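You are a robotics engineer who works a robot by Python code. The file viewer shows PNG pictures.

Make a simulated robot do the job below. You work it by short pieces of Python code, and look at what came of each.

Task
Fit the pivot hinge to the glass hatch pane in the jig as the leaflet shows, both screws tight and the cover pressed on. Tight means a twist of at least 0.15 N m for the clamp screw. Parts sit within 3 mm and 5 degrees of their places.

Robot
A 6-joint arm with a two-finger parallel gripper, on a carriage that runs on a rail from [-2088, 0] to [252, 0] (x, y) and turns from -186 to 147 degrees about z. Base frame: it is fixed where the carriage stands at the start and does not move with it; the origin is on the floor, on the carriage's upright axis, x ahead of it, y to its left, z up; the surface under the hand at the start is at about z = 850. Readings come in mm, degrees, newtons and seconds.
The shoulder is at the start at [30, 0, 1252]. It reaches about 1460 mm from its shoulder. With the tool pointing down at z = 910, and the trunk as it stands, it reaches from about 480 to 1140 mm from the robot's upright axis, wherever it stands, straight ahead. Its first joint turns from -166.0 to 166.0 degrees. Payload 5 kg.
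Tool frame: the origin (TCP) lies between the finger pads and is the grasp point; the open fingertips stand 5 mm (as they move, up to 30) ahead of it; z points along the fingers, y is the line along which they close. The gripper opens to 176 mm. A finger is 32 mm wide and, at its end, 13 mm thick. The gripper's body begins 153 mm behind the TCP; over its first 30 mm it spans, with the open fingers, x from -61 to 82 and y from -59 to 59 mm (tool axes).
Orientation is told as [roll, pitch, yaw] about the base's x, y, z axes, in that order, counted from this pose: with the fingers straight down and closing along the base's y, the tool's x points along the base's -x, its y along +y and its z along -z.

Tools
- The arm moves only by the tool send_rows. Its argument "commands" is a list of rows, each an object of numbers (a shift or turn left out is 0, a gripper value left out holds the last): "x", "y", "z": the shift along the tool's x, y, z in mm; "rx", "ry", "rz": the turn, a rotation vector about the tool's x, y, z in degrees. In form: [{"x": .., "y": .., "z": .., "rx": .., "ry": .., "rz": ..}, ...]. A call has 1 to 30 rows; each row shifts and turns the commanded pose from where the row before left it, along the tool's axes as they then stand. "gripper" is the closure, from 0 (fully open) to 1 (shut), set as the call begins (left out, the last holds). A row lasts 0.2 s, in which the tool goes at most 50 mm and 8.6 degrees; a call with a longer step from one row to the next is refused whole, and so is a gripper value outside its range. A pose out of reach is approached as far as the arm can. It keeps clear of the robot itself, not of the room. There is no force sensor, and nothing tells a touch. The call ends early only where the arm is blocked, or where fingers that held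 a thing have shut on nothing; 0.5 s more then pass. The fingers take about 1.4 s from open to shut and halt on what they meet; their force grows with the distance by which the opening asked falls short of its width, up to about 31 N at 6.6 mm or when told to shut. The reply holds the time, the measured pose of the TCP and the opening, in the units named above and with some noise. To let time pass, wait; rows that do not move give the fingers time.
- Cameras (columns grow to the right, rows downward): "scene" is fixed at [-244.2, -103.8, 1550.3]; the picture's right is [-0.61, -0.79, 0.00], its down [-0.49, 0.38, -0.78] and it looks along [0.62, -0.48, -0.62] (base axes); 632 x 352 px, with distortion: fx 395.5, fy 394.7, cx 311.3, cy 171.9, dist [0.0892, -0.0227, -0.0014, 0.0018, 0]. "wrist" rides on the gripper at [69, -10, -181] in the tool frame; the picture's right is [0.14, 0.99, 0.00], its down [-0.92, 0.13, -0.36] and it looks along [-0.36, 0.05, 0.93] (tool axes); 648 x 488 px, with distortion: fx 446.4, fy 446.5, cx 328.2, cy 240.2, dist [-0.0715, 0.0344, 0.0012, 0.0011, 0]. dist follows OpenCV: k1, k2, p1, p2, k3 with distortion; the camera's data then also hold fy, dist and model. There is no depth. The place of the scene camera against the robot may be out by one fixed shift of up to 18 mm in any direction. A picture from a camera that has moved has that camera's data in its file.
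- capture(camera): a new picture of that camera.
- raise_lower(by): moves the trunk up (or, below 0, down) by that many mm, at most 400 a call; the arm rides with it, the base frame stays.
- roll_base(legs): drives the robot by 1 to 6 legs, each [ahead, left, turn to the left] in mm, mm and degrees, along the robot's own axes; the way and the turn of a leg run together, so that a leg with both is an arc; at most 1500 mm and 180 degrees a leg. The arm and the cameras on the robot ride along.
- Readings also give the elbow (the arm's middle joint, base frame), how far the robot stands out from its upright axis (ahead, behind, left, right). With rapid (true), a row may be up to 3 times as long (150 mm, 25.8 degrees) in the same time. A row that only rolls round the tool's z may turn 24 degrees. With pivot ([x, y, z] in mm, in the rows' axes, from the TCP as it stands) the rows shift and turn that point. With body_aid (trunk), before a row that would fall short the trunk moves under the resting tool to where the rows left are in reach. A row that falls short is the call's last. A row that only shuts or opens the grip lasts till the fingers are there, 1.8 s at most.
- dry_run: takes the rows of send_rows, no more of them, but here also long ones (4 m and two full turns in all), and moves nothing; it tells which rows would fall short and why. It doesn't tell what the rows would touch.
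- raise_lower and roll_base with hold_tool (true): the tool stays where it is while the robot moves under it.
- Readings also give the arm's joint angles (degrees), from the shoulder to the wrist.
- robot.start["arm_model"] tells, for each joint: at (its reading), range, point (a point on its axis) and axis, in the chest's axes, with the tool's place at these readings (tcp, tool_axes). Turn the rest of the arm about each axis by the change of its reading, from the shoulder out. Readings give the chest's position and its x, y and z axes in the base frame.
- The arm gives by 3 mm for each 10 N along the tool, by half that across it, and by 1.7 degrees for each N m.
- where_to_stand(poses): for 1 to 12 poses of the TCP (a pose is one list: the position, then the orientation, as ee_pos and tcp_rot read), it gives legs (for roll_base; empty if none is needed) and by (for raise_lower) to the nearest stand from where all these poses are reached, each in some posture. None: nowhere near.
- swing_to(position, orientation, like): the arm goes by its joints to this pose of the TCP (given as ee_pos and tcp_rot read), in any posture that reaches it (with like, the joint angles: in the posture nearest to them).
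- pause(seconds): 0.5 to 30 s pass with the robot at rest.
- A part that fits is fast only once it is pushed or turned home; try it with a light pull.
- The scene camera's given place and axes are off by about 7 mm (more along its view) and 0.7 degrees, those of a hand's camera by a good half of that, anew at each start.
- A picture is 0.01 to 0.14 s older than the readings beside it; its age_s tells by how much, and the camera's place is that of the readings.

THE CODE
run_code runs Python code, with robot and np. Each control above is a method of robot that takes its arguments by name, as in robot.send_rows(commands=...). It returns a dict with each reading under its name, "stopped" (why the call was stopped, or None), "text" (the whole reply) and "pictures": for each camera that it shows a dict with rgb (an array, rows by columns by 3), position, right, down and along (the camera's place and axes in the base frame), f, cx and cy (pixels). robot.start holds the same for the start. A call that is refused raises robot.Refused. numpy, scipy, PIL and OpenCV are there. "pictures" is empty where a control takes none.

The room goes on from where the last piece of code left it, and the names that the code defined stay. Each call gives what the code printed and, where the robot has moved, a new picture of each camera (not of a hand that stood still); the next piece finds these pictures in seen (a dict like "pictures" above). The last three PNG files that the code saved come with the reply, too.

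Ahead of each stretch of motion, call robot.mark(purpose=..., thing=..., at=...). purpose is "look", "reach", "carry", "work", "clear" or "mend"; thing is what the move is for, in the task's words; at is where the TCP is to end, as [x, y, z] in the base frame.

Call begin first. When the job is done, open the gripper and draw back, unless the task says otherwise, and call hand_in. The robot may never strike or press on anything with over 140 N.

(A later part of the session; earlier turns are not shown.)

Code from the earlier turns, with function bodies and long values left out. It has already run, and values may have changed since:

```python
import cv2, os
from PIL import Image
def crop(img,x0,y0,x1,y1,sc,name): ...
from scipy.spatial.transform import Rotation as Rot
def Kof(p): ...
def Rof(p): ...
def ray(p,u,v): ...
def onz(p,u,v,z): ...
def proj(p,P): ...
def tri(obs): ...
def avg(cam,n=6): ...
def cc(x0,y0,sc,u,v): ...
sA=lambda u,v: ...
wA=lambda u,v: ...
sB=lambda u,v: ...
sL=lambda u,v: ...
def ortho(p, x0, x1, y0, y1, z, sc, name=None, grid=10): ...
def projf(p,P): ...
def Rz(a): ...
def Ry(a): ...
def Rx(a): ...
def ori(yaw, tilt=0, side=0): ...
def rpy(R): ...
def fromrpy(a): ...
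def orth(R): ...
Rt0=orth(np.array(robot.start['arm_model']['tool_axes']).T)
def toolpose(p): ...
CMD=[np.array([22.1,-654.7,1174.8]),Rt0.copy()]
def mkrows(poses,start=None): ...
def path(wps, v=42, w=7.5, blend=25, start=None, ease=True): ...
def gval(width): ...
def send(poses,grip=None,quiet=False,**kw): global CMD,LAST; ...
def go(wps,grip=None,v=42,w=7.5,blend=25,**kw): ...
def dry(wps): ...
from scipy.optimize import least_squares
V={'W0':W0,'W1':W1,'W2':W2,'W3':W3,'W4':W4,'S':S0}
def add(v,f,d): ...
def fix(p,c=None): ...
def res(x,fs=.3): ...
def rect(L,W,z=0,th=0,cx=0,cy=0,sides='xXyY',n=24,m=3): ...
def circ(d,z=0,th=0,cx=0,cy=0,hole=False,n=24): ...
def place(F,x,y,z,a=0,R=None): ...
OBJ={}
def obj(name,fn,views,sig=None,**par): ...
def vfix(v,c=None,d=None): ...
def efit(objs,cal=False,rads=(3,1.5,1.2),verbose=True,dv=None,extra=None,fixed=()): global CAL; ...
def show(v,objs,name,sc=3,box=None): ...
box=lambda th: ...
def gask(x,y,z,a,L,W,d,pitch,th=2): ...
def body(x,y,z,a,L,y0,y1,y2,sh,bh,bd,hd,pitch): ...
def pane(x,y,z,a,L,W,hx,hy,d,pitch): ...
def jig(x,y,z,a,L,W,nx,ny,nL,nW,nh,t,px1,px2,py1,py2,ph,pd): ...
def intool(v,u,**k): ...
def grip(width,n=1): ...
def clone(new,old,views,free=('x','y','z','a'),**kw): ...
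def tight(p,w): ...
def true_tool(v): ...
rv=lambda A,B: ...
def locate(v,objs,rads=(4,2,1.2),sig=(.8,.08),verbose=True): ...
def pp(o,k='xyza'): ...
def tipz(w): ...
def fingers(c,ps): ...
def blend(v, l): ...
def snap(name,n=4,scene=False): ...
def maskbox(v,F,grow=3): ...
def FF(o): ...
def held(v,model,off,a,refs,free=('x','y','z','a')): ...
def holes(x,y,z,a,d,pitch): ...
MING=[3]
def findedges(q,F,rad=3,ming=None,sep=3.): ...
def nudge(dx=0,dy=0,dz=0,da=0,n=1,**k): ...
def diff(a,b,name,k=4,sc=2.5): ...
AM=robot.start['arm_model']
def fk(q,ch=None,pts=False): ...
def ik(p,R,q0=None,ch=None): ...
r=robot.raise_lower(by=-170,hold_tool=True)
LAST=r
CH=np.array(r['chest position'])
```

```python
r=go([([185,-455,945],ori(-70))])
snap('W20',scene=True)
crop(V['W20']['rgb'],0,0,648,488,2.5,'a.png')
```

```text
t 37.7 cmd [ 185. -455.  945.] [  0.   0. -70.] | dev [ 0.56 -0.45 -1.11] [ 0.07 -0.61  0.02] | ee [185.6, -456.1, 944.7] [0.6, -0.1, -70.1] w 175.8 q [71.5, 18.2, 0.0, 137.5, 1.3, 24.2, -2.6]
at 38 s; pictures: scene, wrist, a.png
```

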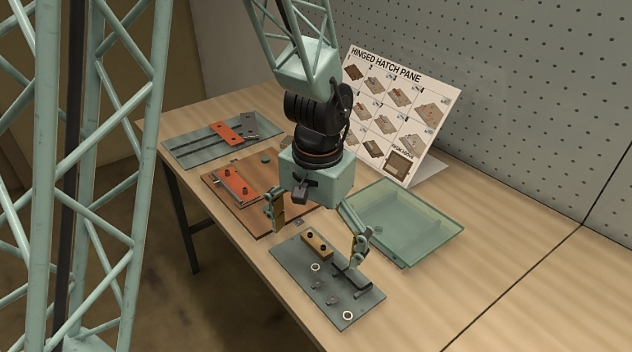

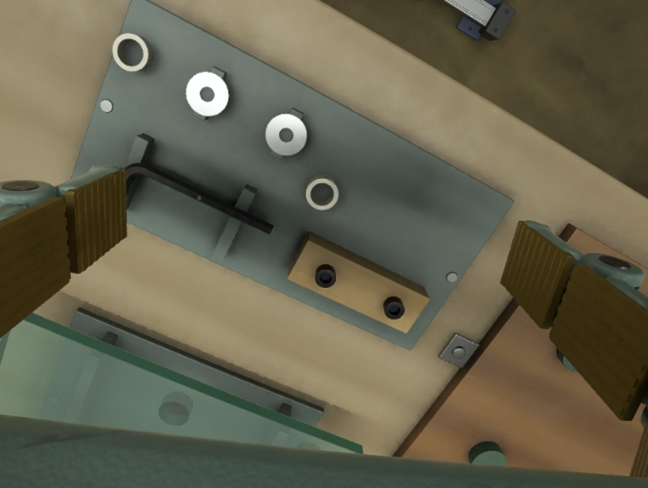

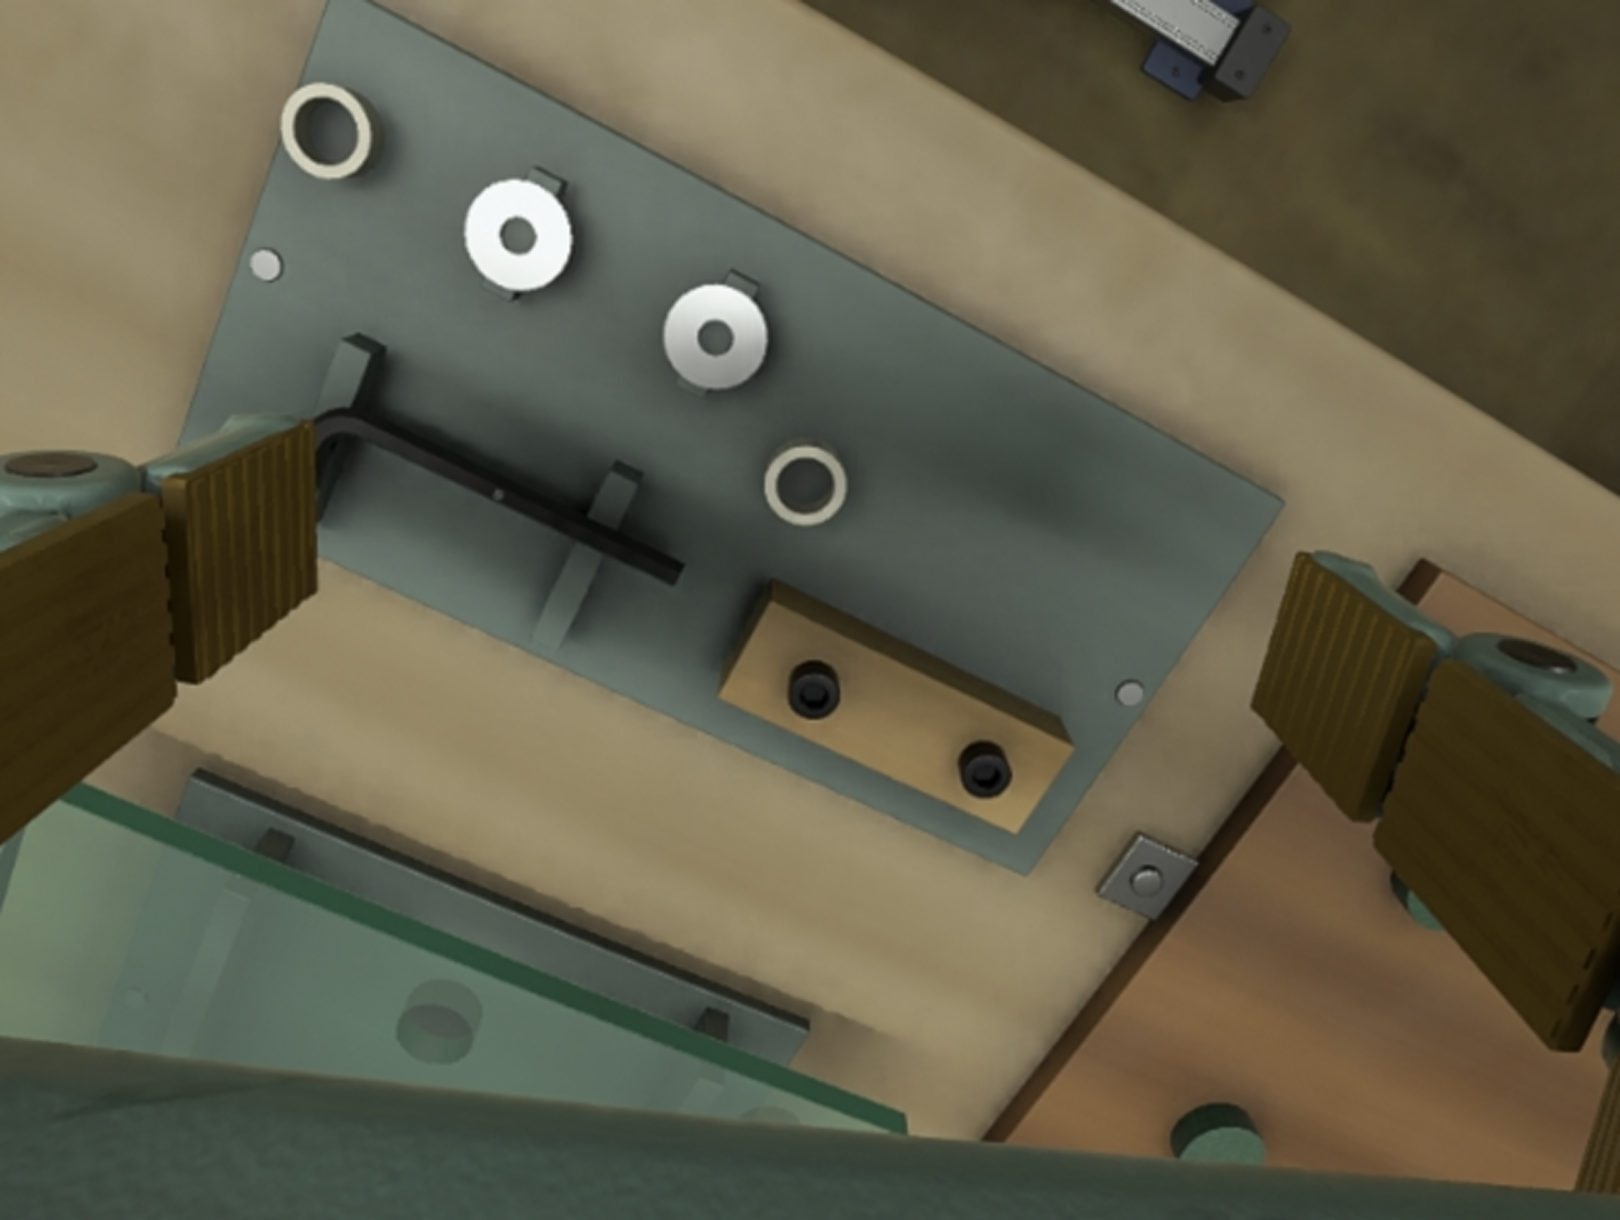

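```python
def ring(x,y,z,D,d,th=0): return place([circ(D,0,th,n=36),circ(d,0,th,hole=True,n=24)],x,y,z)
def disc(x,y,z,D): return place([circ(D,0,0,n=24)],x,y,z)
obj('tray1',lambda x,y,z,a,L,W:place([rect(L,W,0,3,n=40),circ(7,1,0,-123,0),circ(7,1,0,123,0)],x,y,z,a),['W0','W1','W20','W19','S'],sig=dict(L=.05,W=.05,z=1),x=172.6,y=-472,z=852,a=0,L=260,W=130)
for n,x,y in(('bu1',55.4,-436),('bu2',188.5,-459.3)): obj(n,ring,['W0','W20','S'],x=x,y=y,z=861,D=20,d=15)
for n,x,y in(('wa1',103,-436.6),('wa2',152.7,-437)): obj(n,ring,['W0','W20','S'],x=x,y=y,z=864,D=24,d=8.4)
locate('W20',['blk','tray1','pane']);locate('W19',['jig'])
for o in('blk','pane','jig'): OBJ[o]['views'].append('W20')
OBJ['jig']['views']+=['W19','W12']
ALL=['jig','ga','gb','pane','blk','tray1','bu1','bu2','wa1','wa2']
efit(['bu1','bu2','wa1','wa2'],verbose=False)
efit(ALL,cal=True,rads=(1.5,1),dv=(.4,.06),extra=fingers)
show('W20',['tray1','blk','bu1','bu2','wa1','wa2','pane','jig'],'a.png',2.5,(0,0,648,488))
ortho(vfix('W20'),30,300,-540,-400,864,6,'b.png',10);ortho(vfix('W0'),30,300,-540,-400,864,6,'c.png',10)
```

```text
locate W20 [-0.7  -0.78 -0.16  0.12 -0.06 -0.13] {'blk': (120, 0.11), 'tray1': (134, 0.23), 'pane': (52, 0.19)} tool [ 184.94 -456.24  944.04] [  0.7   -0.04 -70.14]
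locate W19 [ 0.49  0.12 -0.4   0.02 -0.08 -0.11] {'jig': (168, 0.09)} tool [ 449.76 -462.16  960.44] [  0.42  -0.31 -83.1 ]
CAL [ -2.49   1.38  -4.04  -0.6    0.3   -0.02 -14.71   7.66  23.09  -0.72  -0.38   0.01   0.     0.  ] 
 sd [0.22 0.14 0.59 0.03 0.03 0.03 0.5  0.8  1.57 0.07 0.04 0.04] cost 241.7
W0 [0.237, 0.017, -0.075, 0.026, -0.064, 0.033]
W1 [0.602, 0.169, 0.144, -0.039, 0.03, 0.041]
W10 [-0.313, 0.31, 0.32, 0.018, -0.02, -0.026]
W12 [-0.537, -0.472, -0.294, -0.003, 0.06, -0.019]
W19 [0.56, 0.236, -0.263, 0.036, -0.083, -0.082]
W2 [0.047, 0.161, -0.133, 0.037, -0.019, -0.01]
W20 [-0.468, -0.081, -0.039, 0.003, 0.007, -0.042]
W3 [0.24, 0.299, 0.043, -0.015, 0.032, 0.041]
W4 [0.296, 0.297, -0.258, 0.051, -0.001, 0.005]
W5 [-0.071, -0.283, -0.054, -0.02, 0.01, -0.027]
W6 [-0.1, -0.438, 0.211, -0.037, 0.018, 0.047]
W7 [0.286, -0.014, 0.013, 0.012, -0.035, 0.002]
W8 [-0.534, -0.245, -0.047, -0.024, 0.038, 0.007]
W9 [-0.235, 0.039, 0.254, 0.004, -0.005, 0.01]
jig {'x': 502.22, 'y': -527.0, 'z': 859.89, 'a': 0.03, 'L': 309.97, 'W': 250.17, 'nx': 45.0, 'ny': 69.0, 'nL': 166.0, 'nW': 62.0, 'nh': 4.5, 't': 7.0, 'px1': -95.0, 'px2': 100.0, 'py1': 50.0, 'py2': -65.0, 'ph': 10.63, 'pd': 27.82} {'W0': (110, 0.1), 'W1': (132, 0.11), 'W3': (182, 0.08), 'S': (142, 0.05), 'W7': (49, 0.13), 'W8': (51, 0.09), 'W9': (51, 0.11), 'W20': (23, 0.07), 'W19': (168, 0.08), 'W12': (65, 0.1)}
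ga {'x': 811.07, 'y': -498.86, 'z': 866.15, 'a': 0.39, 'L': 161.96, 'W': 49.81, 'd': 15.23, 'pitch': 100.06} {'W3': (84, 0.11), 'W4': (102, 0.08), 'S': (91, 0.13), 'W5': (41, 0.08), 'W6': (29, 0.08), 'W10': (74, 0.07)}
gb {'x': 812.34, 'y': -571.9, 'z': 866.35, 'a': 0.0, 'L': 161.74, 'W': 49.93, 'd': 15.12, 'pitch': 99.99} {'W3': (25, 0.1), 'W4': (56, 0.08), 'S': (92, 0.12), 'W5': (15, 0.04), 'W6': (13, 0.05), 'W10': (73, 0.09)}
pane {'x': 172.43, 'y': -701.98, 'z': 894.01, 'a': 0.08, 'L': 249.76, 'W': 190.05, 'hx': 93.02, 'hy': 69.6, 'd': 20.77, 'pitch': 100.01} {'W0': (124, 0.09), 'W1': (83, 0.08), 'W2': (34, 0.06), 'S': (85, 0.06), 'W20': (52, 0.09)}
blk {'x': 237.25, 'y': -502.21, 'z': 871.8, 'a': 0.06, 'L': 89.7, 'W': 29.82} {'W0': (120, 0.06), 'W1': (62, 0.11), 'S': (120, 0.04), 'W20': (120, 0.05)}
tray1 {'x': 172.67, 'y': -471.99, 'z': 853.01, 'a': 0.02, 'L': 260.0, 'W': 130.0} {'W0': (90, 0.22), 'W1': (67, 0.26), 'W20': (143, 0.16), 'W19': (26, 0.12), 'S': (108, 0.22)}
bu1 {'x': 55.11, 'y': -436.32, 'z': 863.5, 'D': 19.91, 'd': 14.27} {'W0': (60, 0.08), 'W20': (60, 0.07), 'S': (60, 0.11)}
bu2 {'x': 187.65, 'y': -459.48, 'z': 863.54, 'D': 19.96, 'd': 14.24} {'W0': (60, 0.08), 'W20': (60, 0.06), 'S': (60, 0.19)}
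wa1 {'x': 102.3, 'y': -437.29, 'z': 864.44, 'D': 24.14, 'd': 8.24} {'W0': (56, 0.08), 'W20': (60, 0.07), 'S': (56, 0.23)}
wa2 {'x': 152.26, 'y': -437.24, 'z': 864.37, 'D': 24.05, 'd': 8.29} {'W0': (56, 0.11), 'W20': (60, 0.05), 'S': (59, 0.22)}
at 38 s; pictures: a.png, b.png, c.png
```

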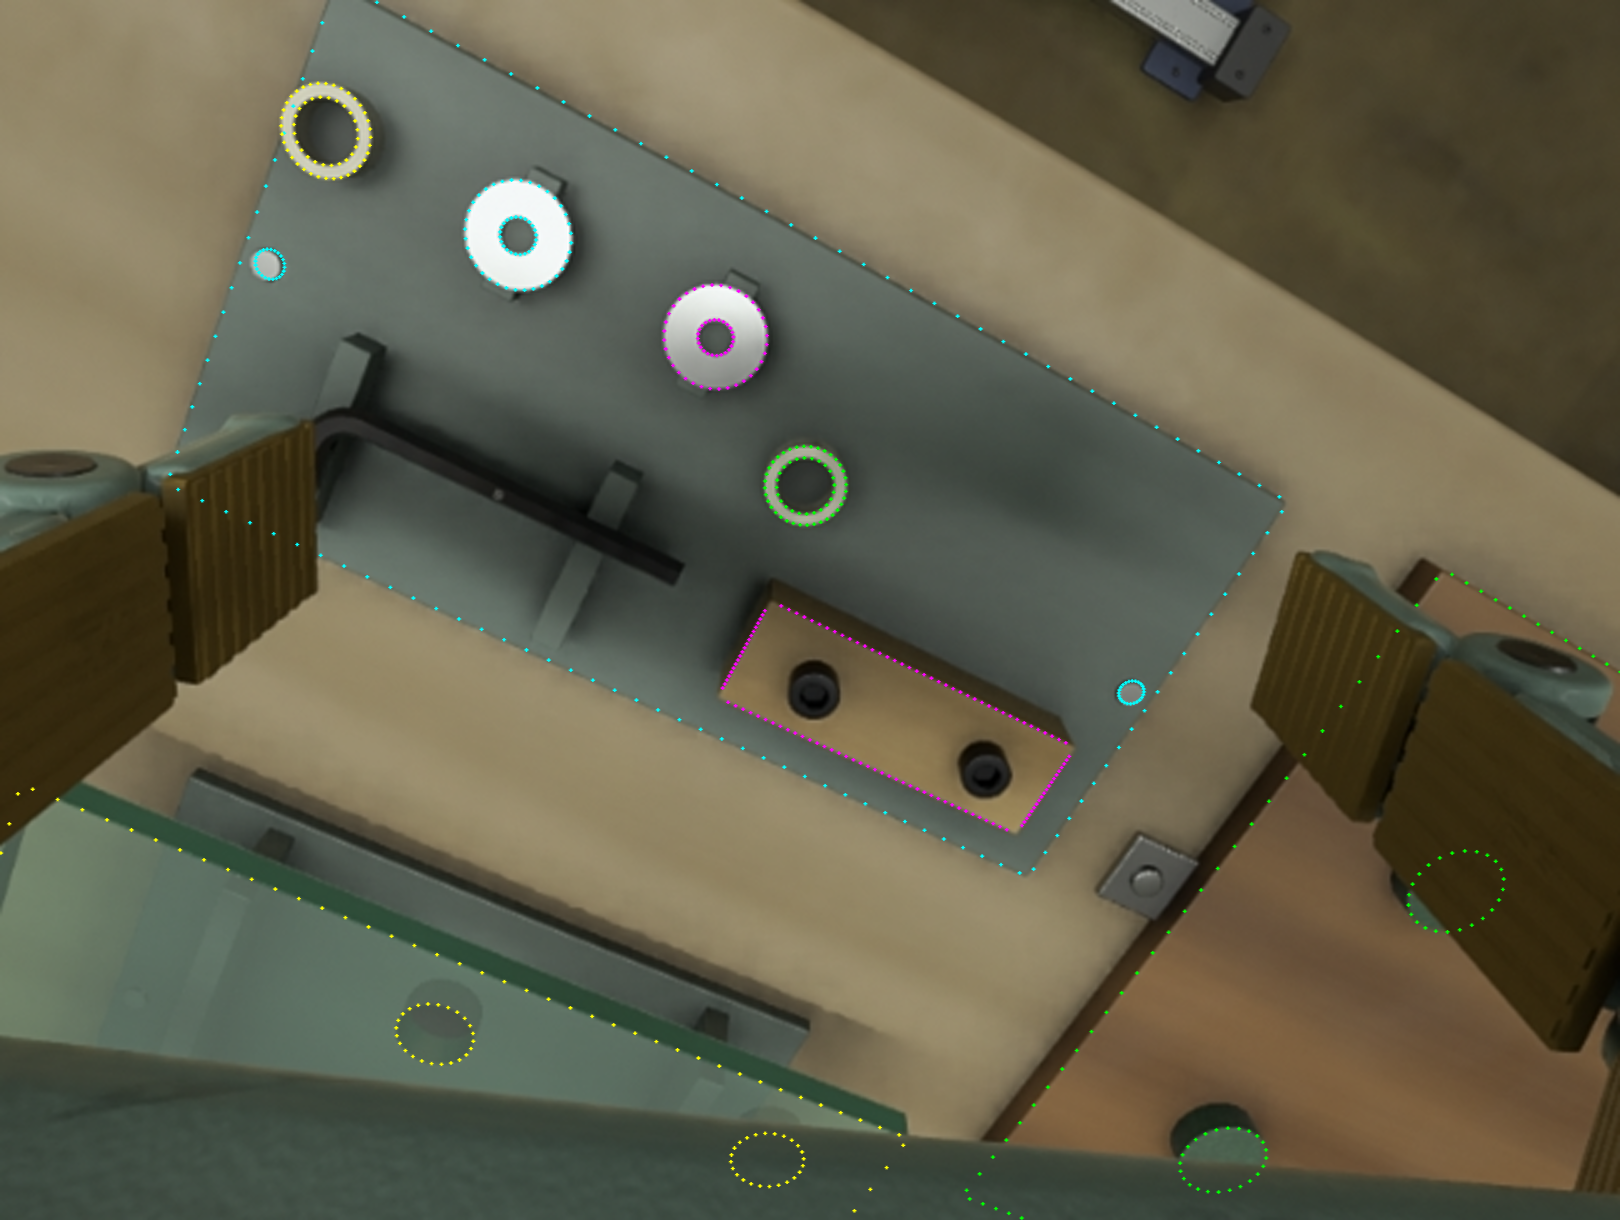

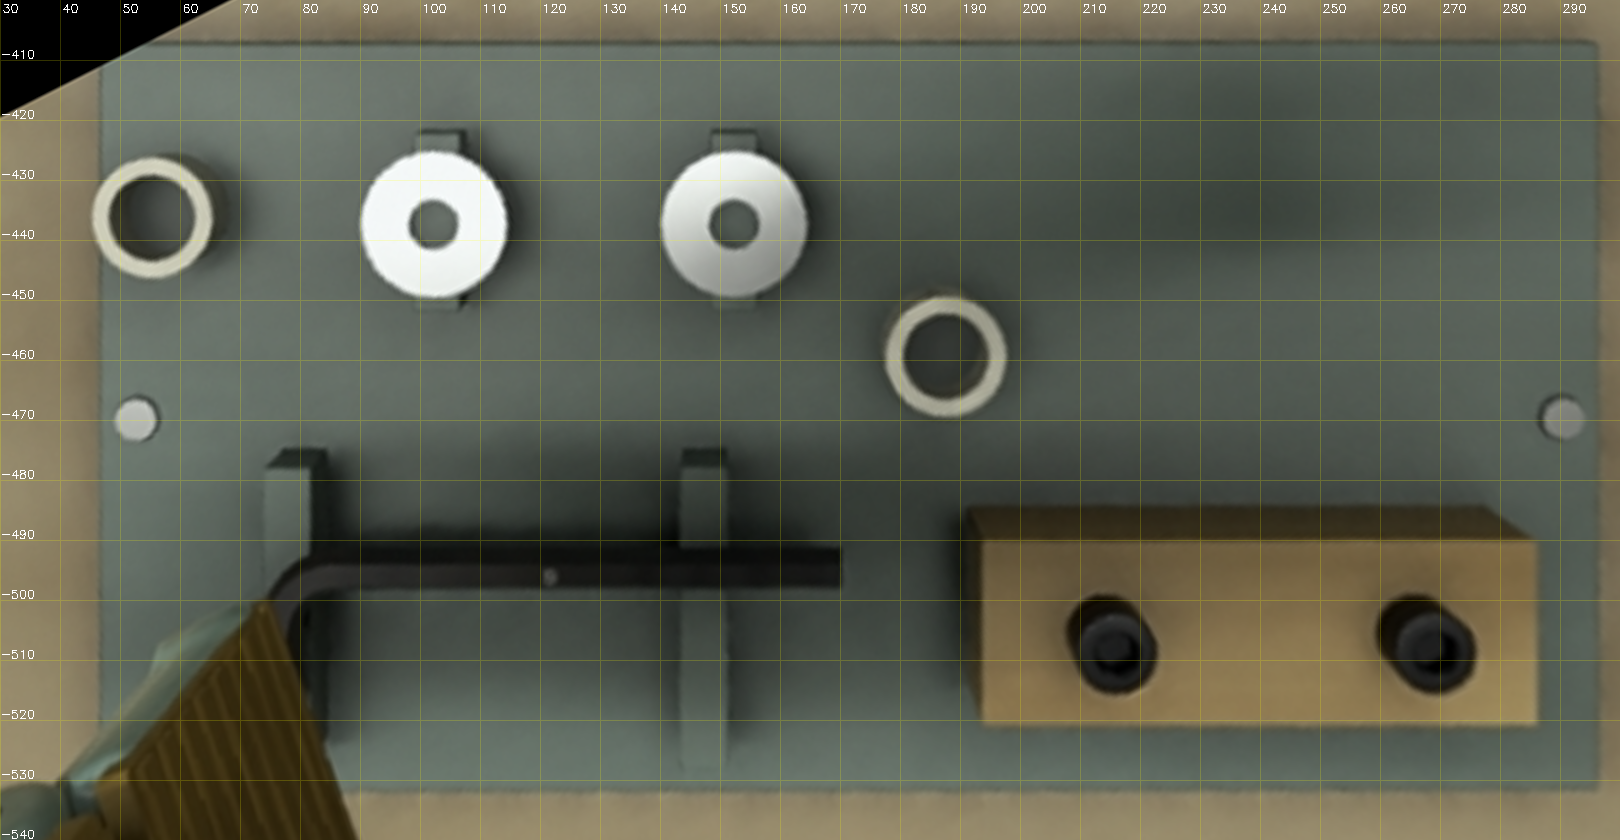

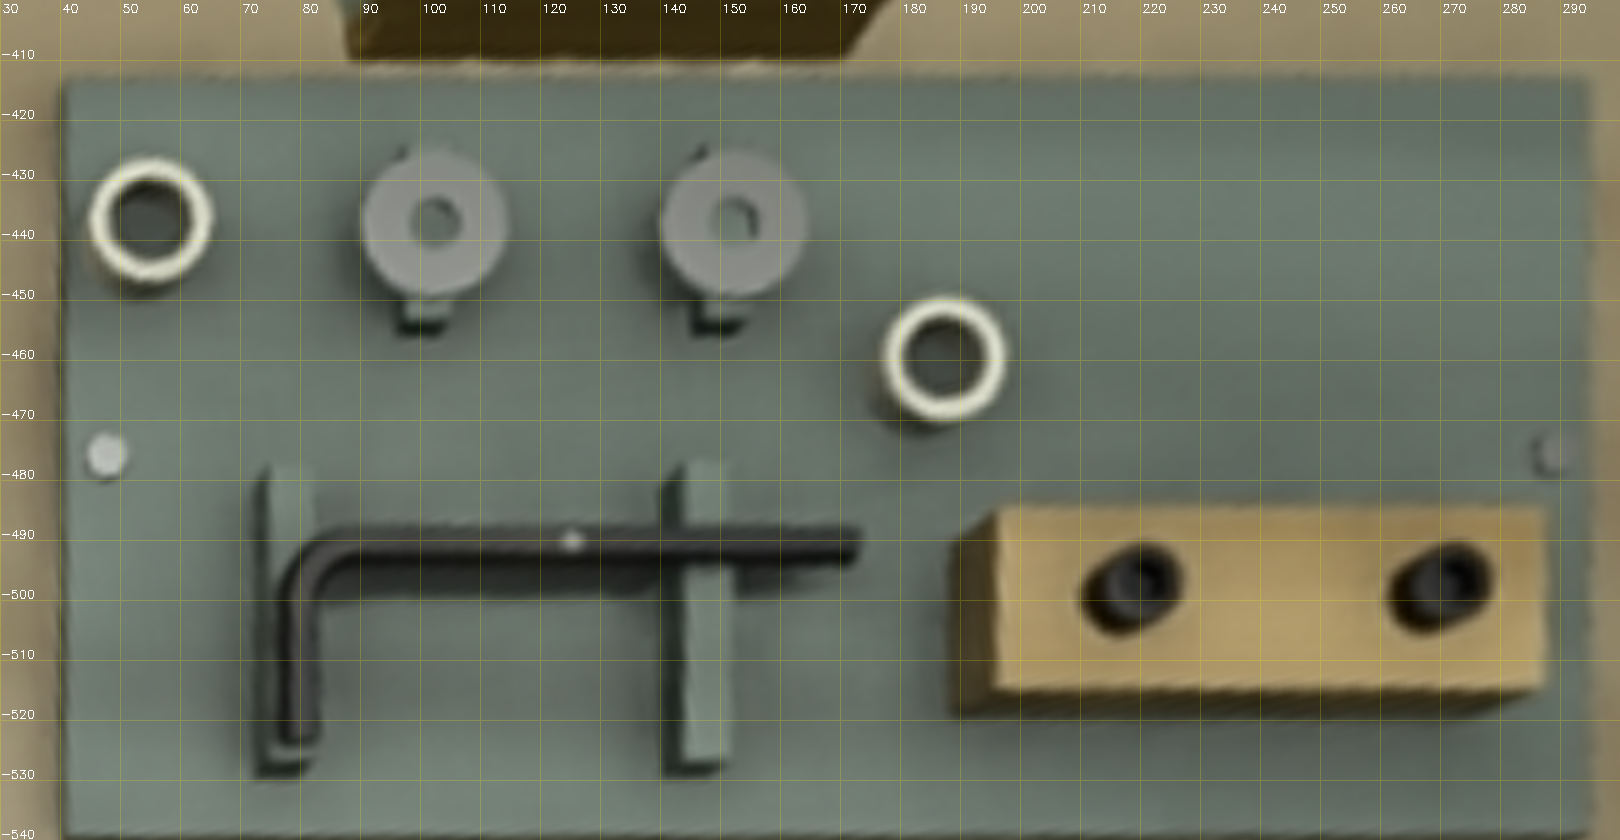

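```python
for o,dz in(('B',-.65),('G1',-.65),('bh',-.65)):
    OBJ[o]['par']['z']+=dz;OBJ[o]['par']['x']+=.22;OBJ[o]['par']['y']+=.04
obj('pb',lambda z:place([rect(250,190,0,0,sides='Y',n=40)],172.43,-701.98,z,.08),['W20'],z=884.5);efit(['pb'])
r=go([([187.7,-459.3,925],ori(-65)),([187.7,-459.3,903],None)],grip=gval(29),v=8,blend=10)
snap('W21');locate('W21',['blk','wa1','wa2','bu1','bu2','tray1'])
show('W21',['bu2','wa2','blk'],'a.png',2.5,(0,0,648,488))
```

```text
pb {'z': 885.25} {'W20': (36, 0.11)}
t 39.6 cmd [ 187.7 -459.3  903. ] [  0.   0. -65.] | dev [ 0.14 -1.75  0.11] [-0.12  0.19 -0.14] | ee [188.3, -459.3, 902.9] [-0.2, 0.0, -65.2] w 29.4 q [70.9, 22.7, 0.0, 138.5, -0.8, 18.8, -4.9]
locate W21 [ 0.15 -0.46 -0.29  0.07  0.   -0.01] {'blk': (55, 0.05), 'wa1': (60, 0.09), 'wa2': (60, 0.08), 'bu1': (41, 0.08), 'bu2': (58, 0.14), 'tray1': (93, 0.2)} tool [ 188.2  -460.4   902.64] [ -0.18   0.05 -65.17]
at 40 s; pictures: scene, wrist, a.png
```

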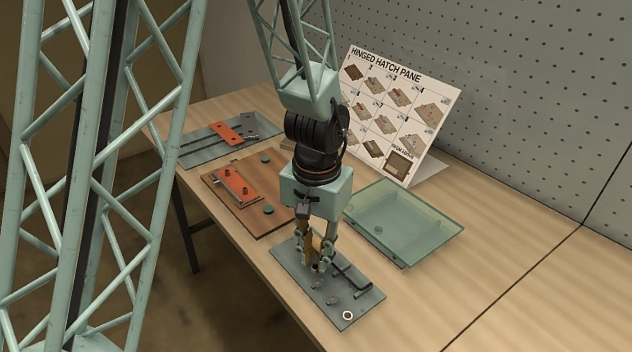

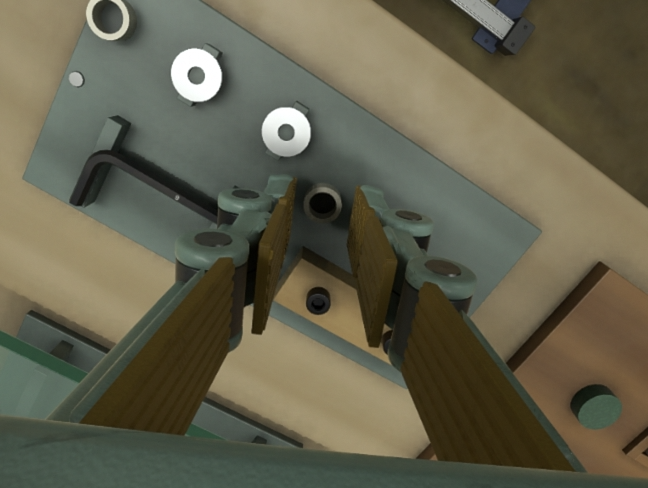

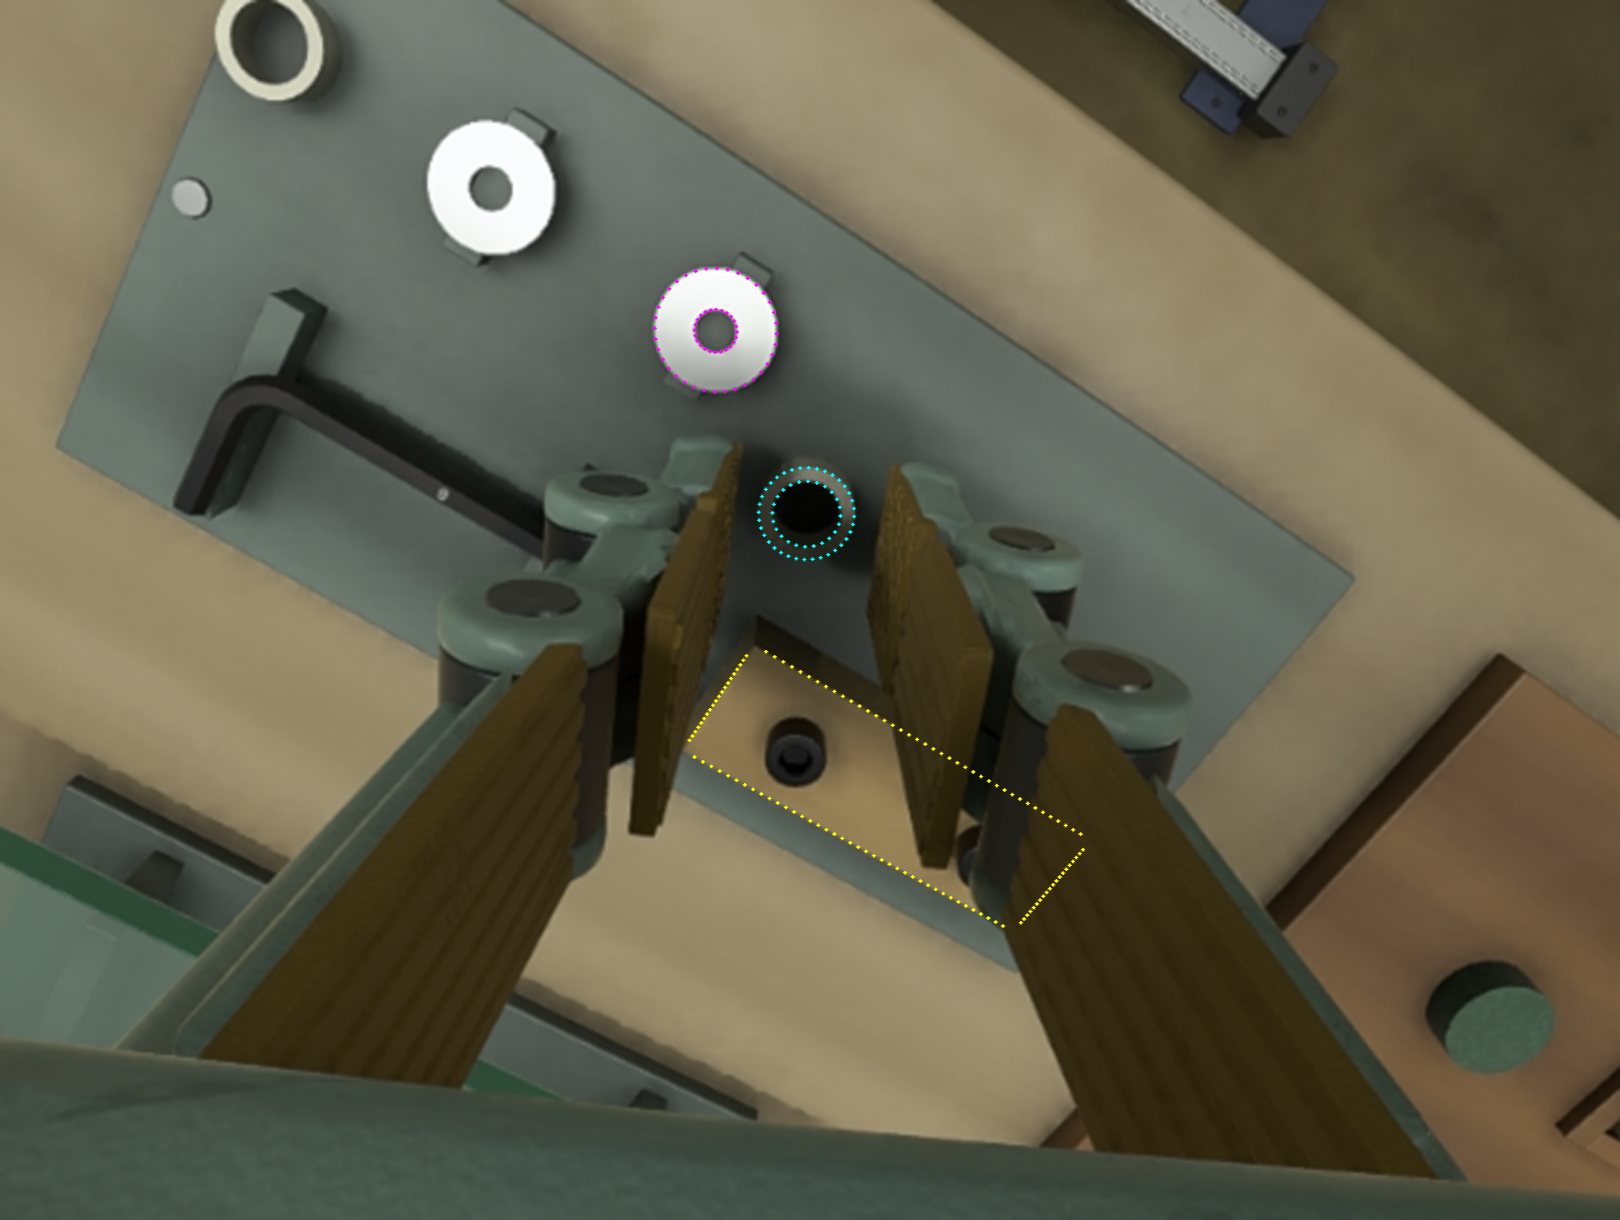

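```python
r=go([([187.4,-458.7,884.5],None)],v=12)
r=grip(13)
snap('W22');locate('W22',['blk','wa1','wa2','bu1','tray1']);clone('h','bu2',['W22'],free='xy');efit(['h'])
p,R=true_tool('W22');OFF=R.T@(pp('h','xyz')-p);print('in tool',OFF)
assert 16<LAST['grip_width']<24
robot.mark(purpose='carry',thing='bush',at=[597.6,-461.2,904])
def boss(i): 
    b=pp('B');return b[:3]+Rz(b[3])@[i*50,0,18.45]
Rb=ori(-90);tg=boss(1)+[0,0,12+3]-Rb@OFF;print(tg)
r=go([([187.4,-458.7,945],None),([tg[0],tg[1],950],Rb),(tg,None)],blend=22)
snap('W23',scene=True)
crop(V['W23']['rgb'],0,0,648,488,2.5,'a.png')
def zoom(v,u,w,r=40,sc=12,gain=1.8,name='b.png'):
    im=cv2.resize(np.clip(V[v]['rgbf'][w-r:w+r,u-r:u+r]*gain,0,255).astype(np.uint8),None,fx=sc,fy=sc,interpolation=cv2.INTER_CUBIC)
    if name: Image.fromarray(im).save(name)
    return im
Image.fromarray(np.hstack([zoom(v,321,212,40,10,name=None) for v in('W22','W23')])).save('b.png')
```

```text
t 40.3 cmd [ 187.4 -458.7  884.5] [  0.   0. -65.] | dev [ 2.38 -1.3   1.37] [-0.07  0.17 -0.15] | ee [188.2, -459.6, 886.7] [-0.2, 0.1, -65.2] w 29.4 q [70.8, 24.5, 0.0, 139.2, -0.8, 16.4, -4.9]
t 41.5 cmd [ 187.4 -458.7  884.5] [  0.   0. -65.] | dev [0.39 0.3  1.62] [-0.15  0.2  -0.24] | ee [188.0, -459.3, 886.4] [-0.2, 0.0, -65.2] w 19.5 q [70.8, 24.5, 0.0, 139.3, -0.8, 16.2, -4.9]
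locate W22 [-0.04 -0.83 -1.5   0.1  -0.05  0.04] {'blk': (32, 0.06), 'wa1': (60, 0.09), 'wa2': (60, 0.07), 'bu1': (38, 0.11), 'tray1': (91, 0.22)} tool [ 188.07 -459.32  884.69] [ -0.14   0.04 -65.19]
h {'x': 187.9, 'y': -459.25, 'z': 863.54, 'D': 19.96, 'd': 14.24} {'W22': (39, 0.18)}
in tool [ 0.13 -0.07 21.15]
[ 597.66 -461.36  922.48]
t 44.8 cmd [ 597.66 -461.36  922.48] [  0.   0. -90.] | dev [ 1.46 -1.66  0.11] [-0.28 -0.2  -0.08] | ee [597.2, -463.0, 921.7] [0.2, -0.2, -89.9] w 19.5 q [39.1, 34.3, 0.0, 107.2, -0.1, 38.2, 51.0]
at 45 s; pictures: scene, wrist, a.png, b.png
```

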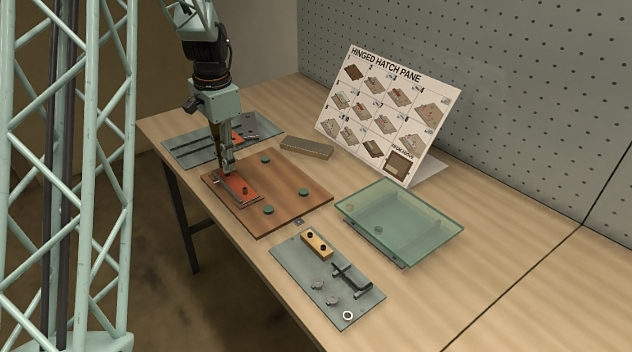

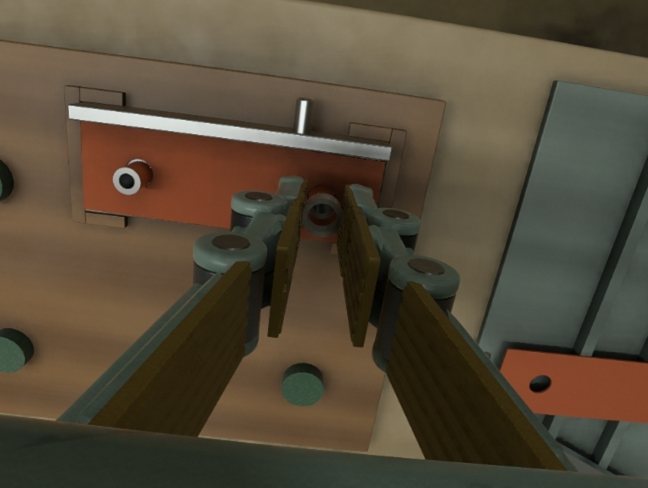

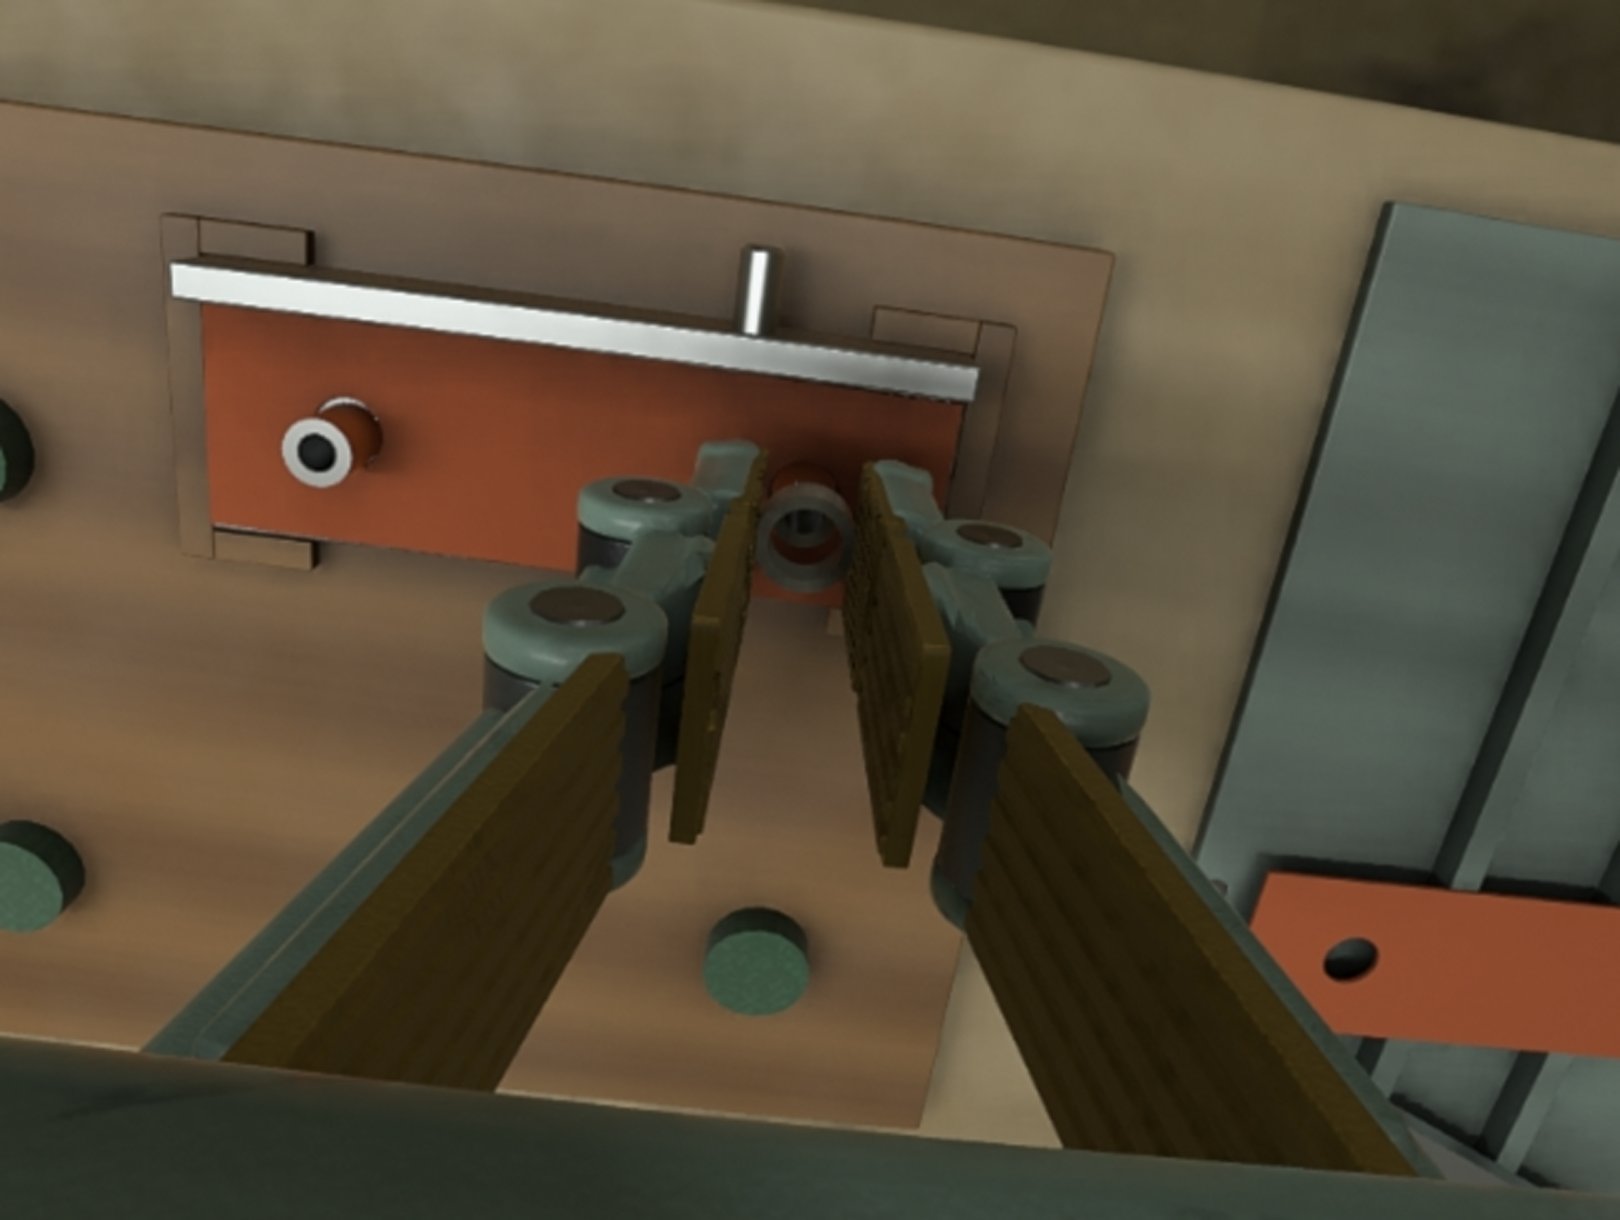

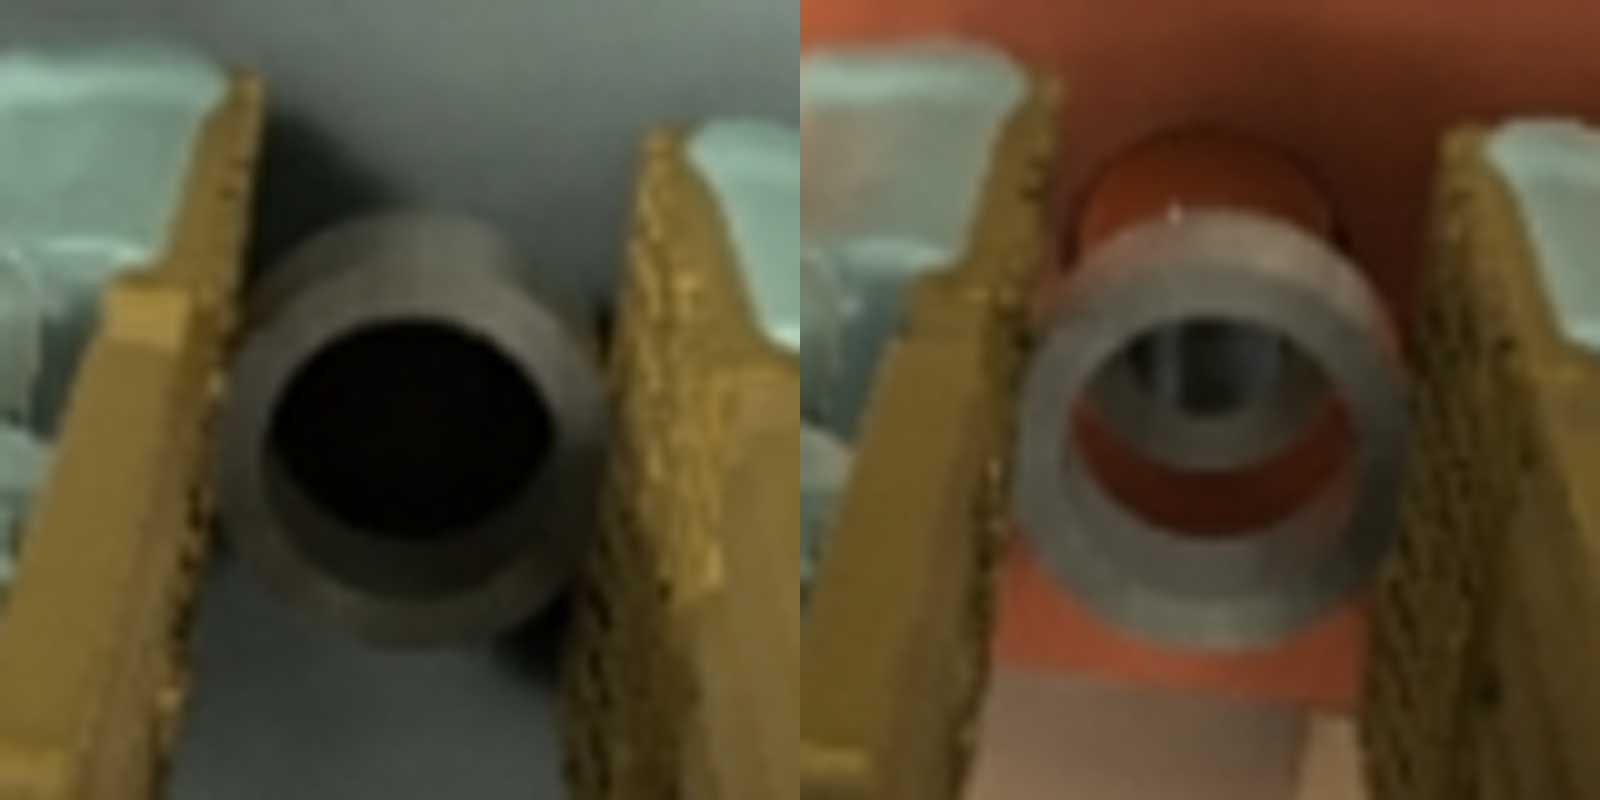

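```python
def bodyv(x,y,z,a,sel=(-1,1)):
    F=[rect(162.3,6.5,12.2,0,0.1,30.1,m=1.5)]
    for s in sel: F+=[circ(8.05,18.45,0,s*50,0,True),circ(14,18.45,0,s*50,0)]
    return place(F,x,y,z,a)
b=pp('B');obj('Bv',lambda x,y,z,a:bodyv(x,y,z,a,(-1,)),['W23'],sig=dict(z=0),x=b[0],y=b[1],z=b[2],a=b[3])
locate('W23',['jig','gb']);efit(['Bv'])
def arc(d,z,ang,span,n=14,hole=False):
    a=np.radians(ang+np.linspace(-span,span,n));N=np.c_[np.cos(a),np.sin(a),0*a];return np.c_[N*d/2+[0,0,z],-N if hole else N,np.zeros(n)]
def bushfit(v,yaw,free='xy',h=9.5,verbose=True):
    p,R=true_tool(v);c=p+R@OFF;m=V[v].pop('mask');MING[0]=1.2
    obj('h',lambda x,y,z,D,d,h:place([arc(D,0,yaw,60),arc(d,0,yaw+180,75,hole=True),arc(D,-h,yaw+180,55),arc(d,-h,yaw,60,hole=True)],x,y,z),[v],sig={k:0 for k in['x','y','z','D','d','h'] if k not in free},x=c[0],y=c[1],z=c[2],D=19.7,d=14.6,h=h)
    efit(['h'],rads=(1.5,1),verbose=verbose);V[v]['mask']=m;MING[0]=3
    return R.T@(pp('h','xyz')-p)
print(bushfit('W22',-65,'xyDdh'));print(bushfit('W23',-90,'xyDdh'))
m=V['W23'].pop('mask');MING[0]=1.2
obj('t',lambda x,y,z:place([arc(14,0,-90,65),arc(8.05,0,-90,70,hole=True)],x,y,z),['W23'],sig=dict(z=0),x=597.6,y=-461.2,z=boss(1)[2]);efit(['t'],rads=(1.5,1));V['W23']['mask']=m;MING[0]=3
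show('W23',['h','t'],'a.png',14)
```

```text
locate W23 [-0.22  0.09 -0.18 -0.01 -0.01 -0.  ] {'jig': (45, 0.08), 'gb': (3, 0.22)} tool [ 597.96 -462.95  921.97] [  0.21  -0.26 -90.03]
Bv {'x': 547.5, 'y': -461.24, 'z': 867.88, 'a': 0.04} {'W23': (120, 0.09)}
h {'x': 187.85, 'y': -459.16, 'z': 863.54, 'D': 19.96, 'd': 14.23, 'h': 8.51} {'W22': (56, 0.08)}
[ 0.23 -0.08 21.15]
h {'x': 597.99, 'y': -462.8, 'z': 900.82, 'D': 20.09, 'd': 14.26, 'h': 8.53} {'W23': (56, 0.08)}
[ 0.25 -0.04 21.15]
t {'x': 597.53, 'y': -461.37, 'z': 886.33} {'W23': (26, 0.11)}
at 45 s; pictures: a.png
```

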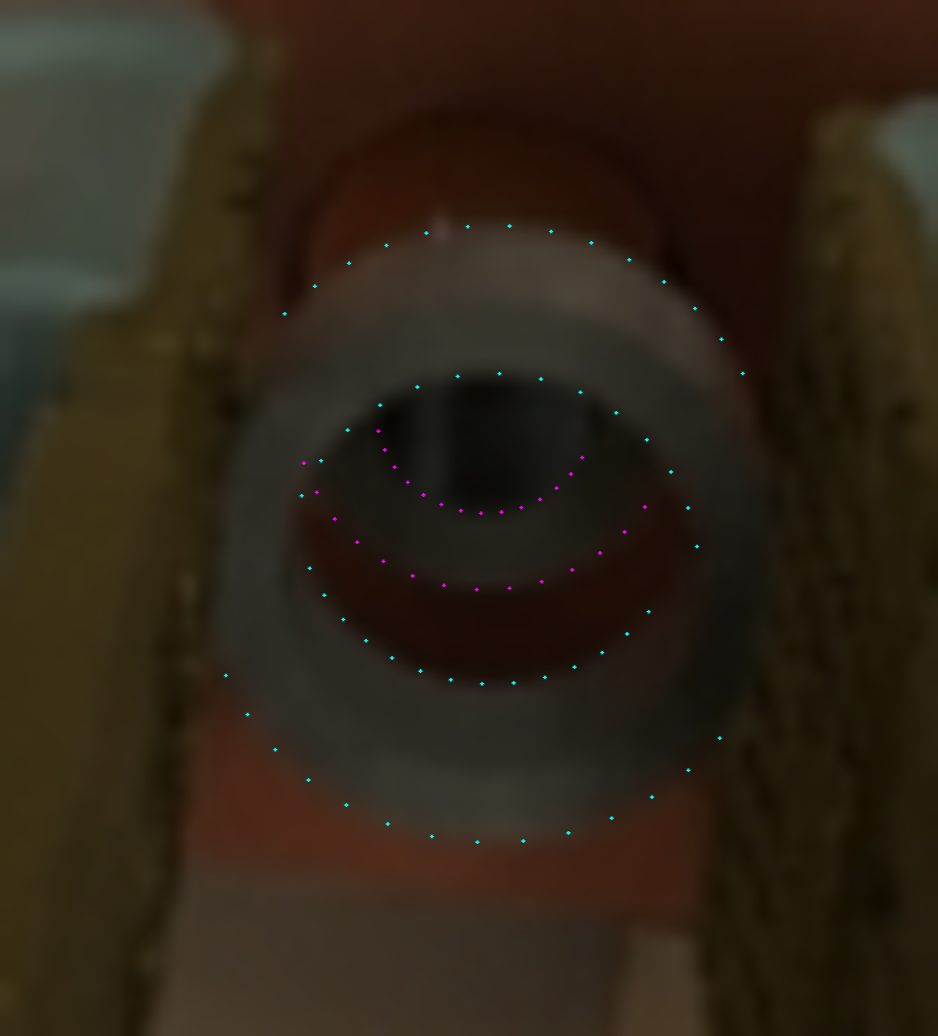

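```python
OFF=np.array([.25,-.05,21.15]);OBJ['B']['par'].update(x=547.5,y=-461.27,a=0.0)
def bushcheck(v,i,refs=('jig','Bv')):
    snap(v);locate(v,list(refs));o=bushfit(v,-90,'xyh',8.5,False)
    m=V[v].pop('mask');MING[0]=1.2;c=boss(i)
    obj('t',lambda x,y,z:place([arc(8.05,0,-90,100,20,hole=True)],x,y,z),[v],sig=dict(z=0),x=c[0],y=c[1],z=c[2]);efit(['t'],rads=(1.5,1),verbose=False);V[v]['mask']=m;MING[0]=3
    print('in tool',o,'h',round(OBJ['h']['par']['h'],2),'| boss seen',pp('t','xyz'),'| boss - bush',c-pp('h','xyz')+[0,0,8.5],pp('t','xy')-pp('h','xy'),'| true-cmd',true_tool(v)[0]-CMD[0])
    zoom(v,321,212,36,12,2.2)
nudge(-.4,1.4,-4.8,n=3);bushcheck('W24',1)
```

```text
t 45.7 cmd [ 597.26 -459.96  917.68] [  0.   0. -90.] | dev [ 0.56 -2.36 -1.39] [-0.22 -0.05 -0.02] | ee [598.4, -460.6, 917.6] [0.2, -0.2, -89.9] w 19.5 q [39.0, 34.6, 0.0, 107.5, -0.2, 37.7, 51.2]
locate W24 [ 0.15  0.29  0.12 -0.05 -0.03 -0.01] {'jig': (39, 0.08), 'Bv': (120, 0.12)} tool [ 598.34 -461.34  917.13] [  0.12  -0.27 -90.  ]
in tool [ 0.01 -0.02 21.15] h 9.85 | boss seen [ 597.48 -461.29  886.33] | boss - bush [-0.86  0.15 -1.15] [-0.88  0.13] | true-cmd [ 1.08 -1.37 -0.55]
at 46 s; pictures: scene, wrist, b.png
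```

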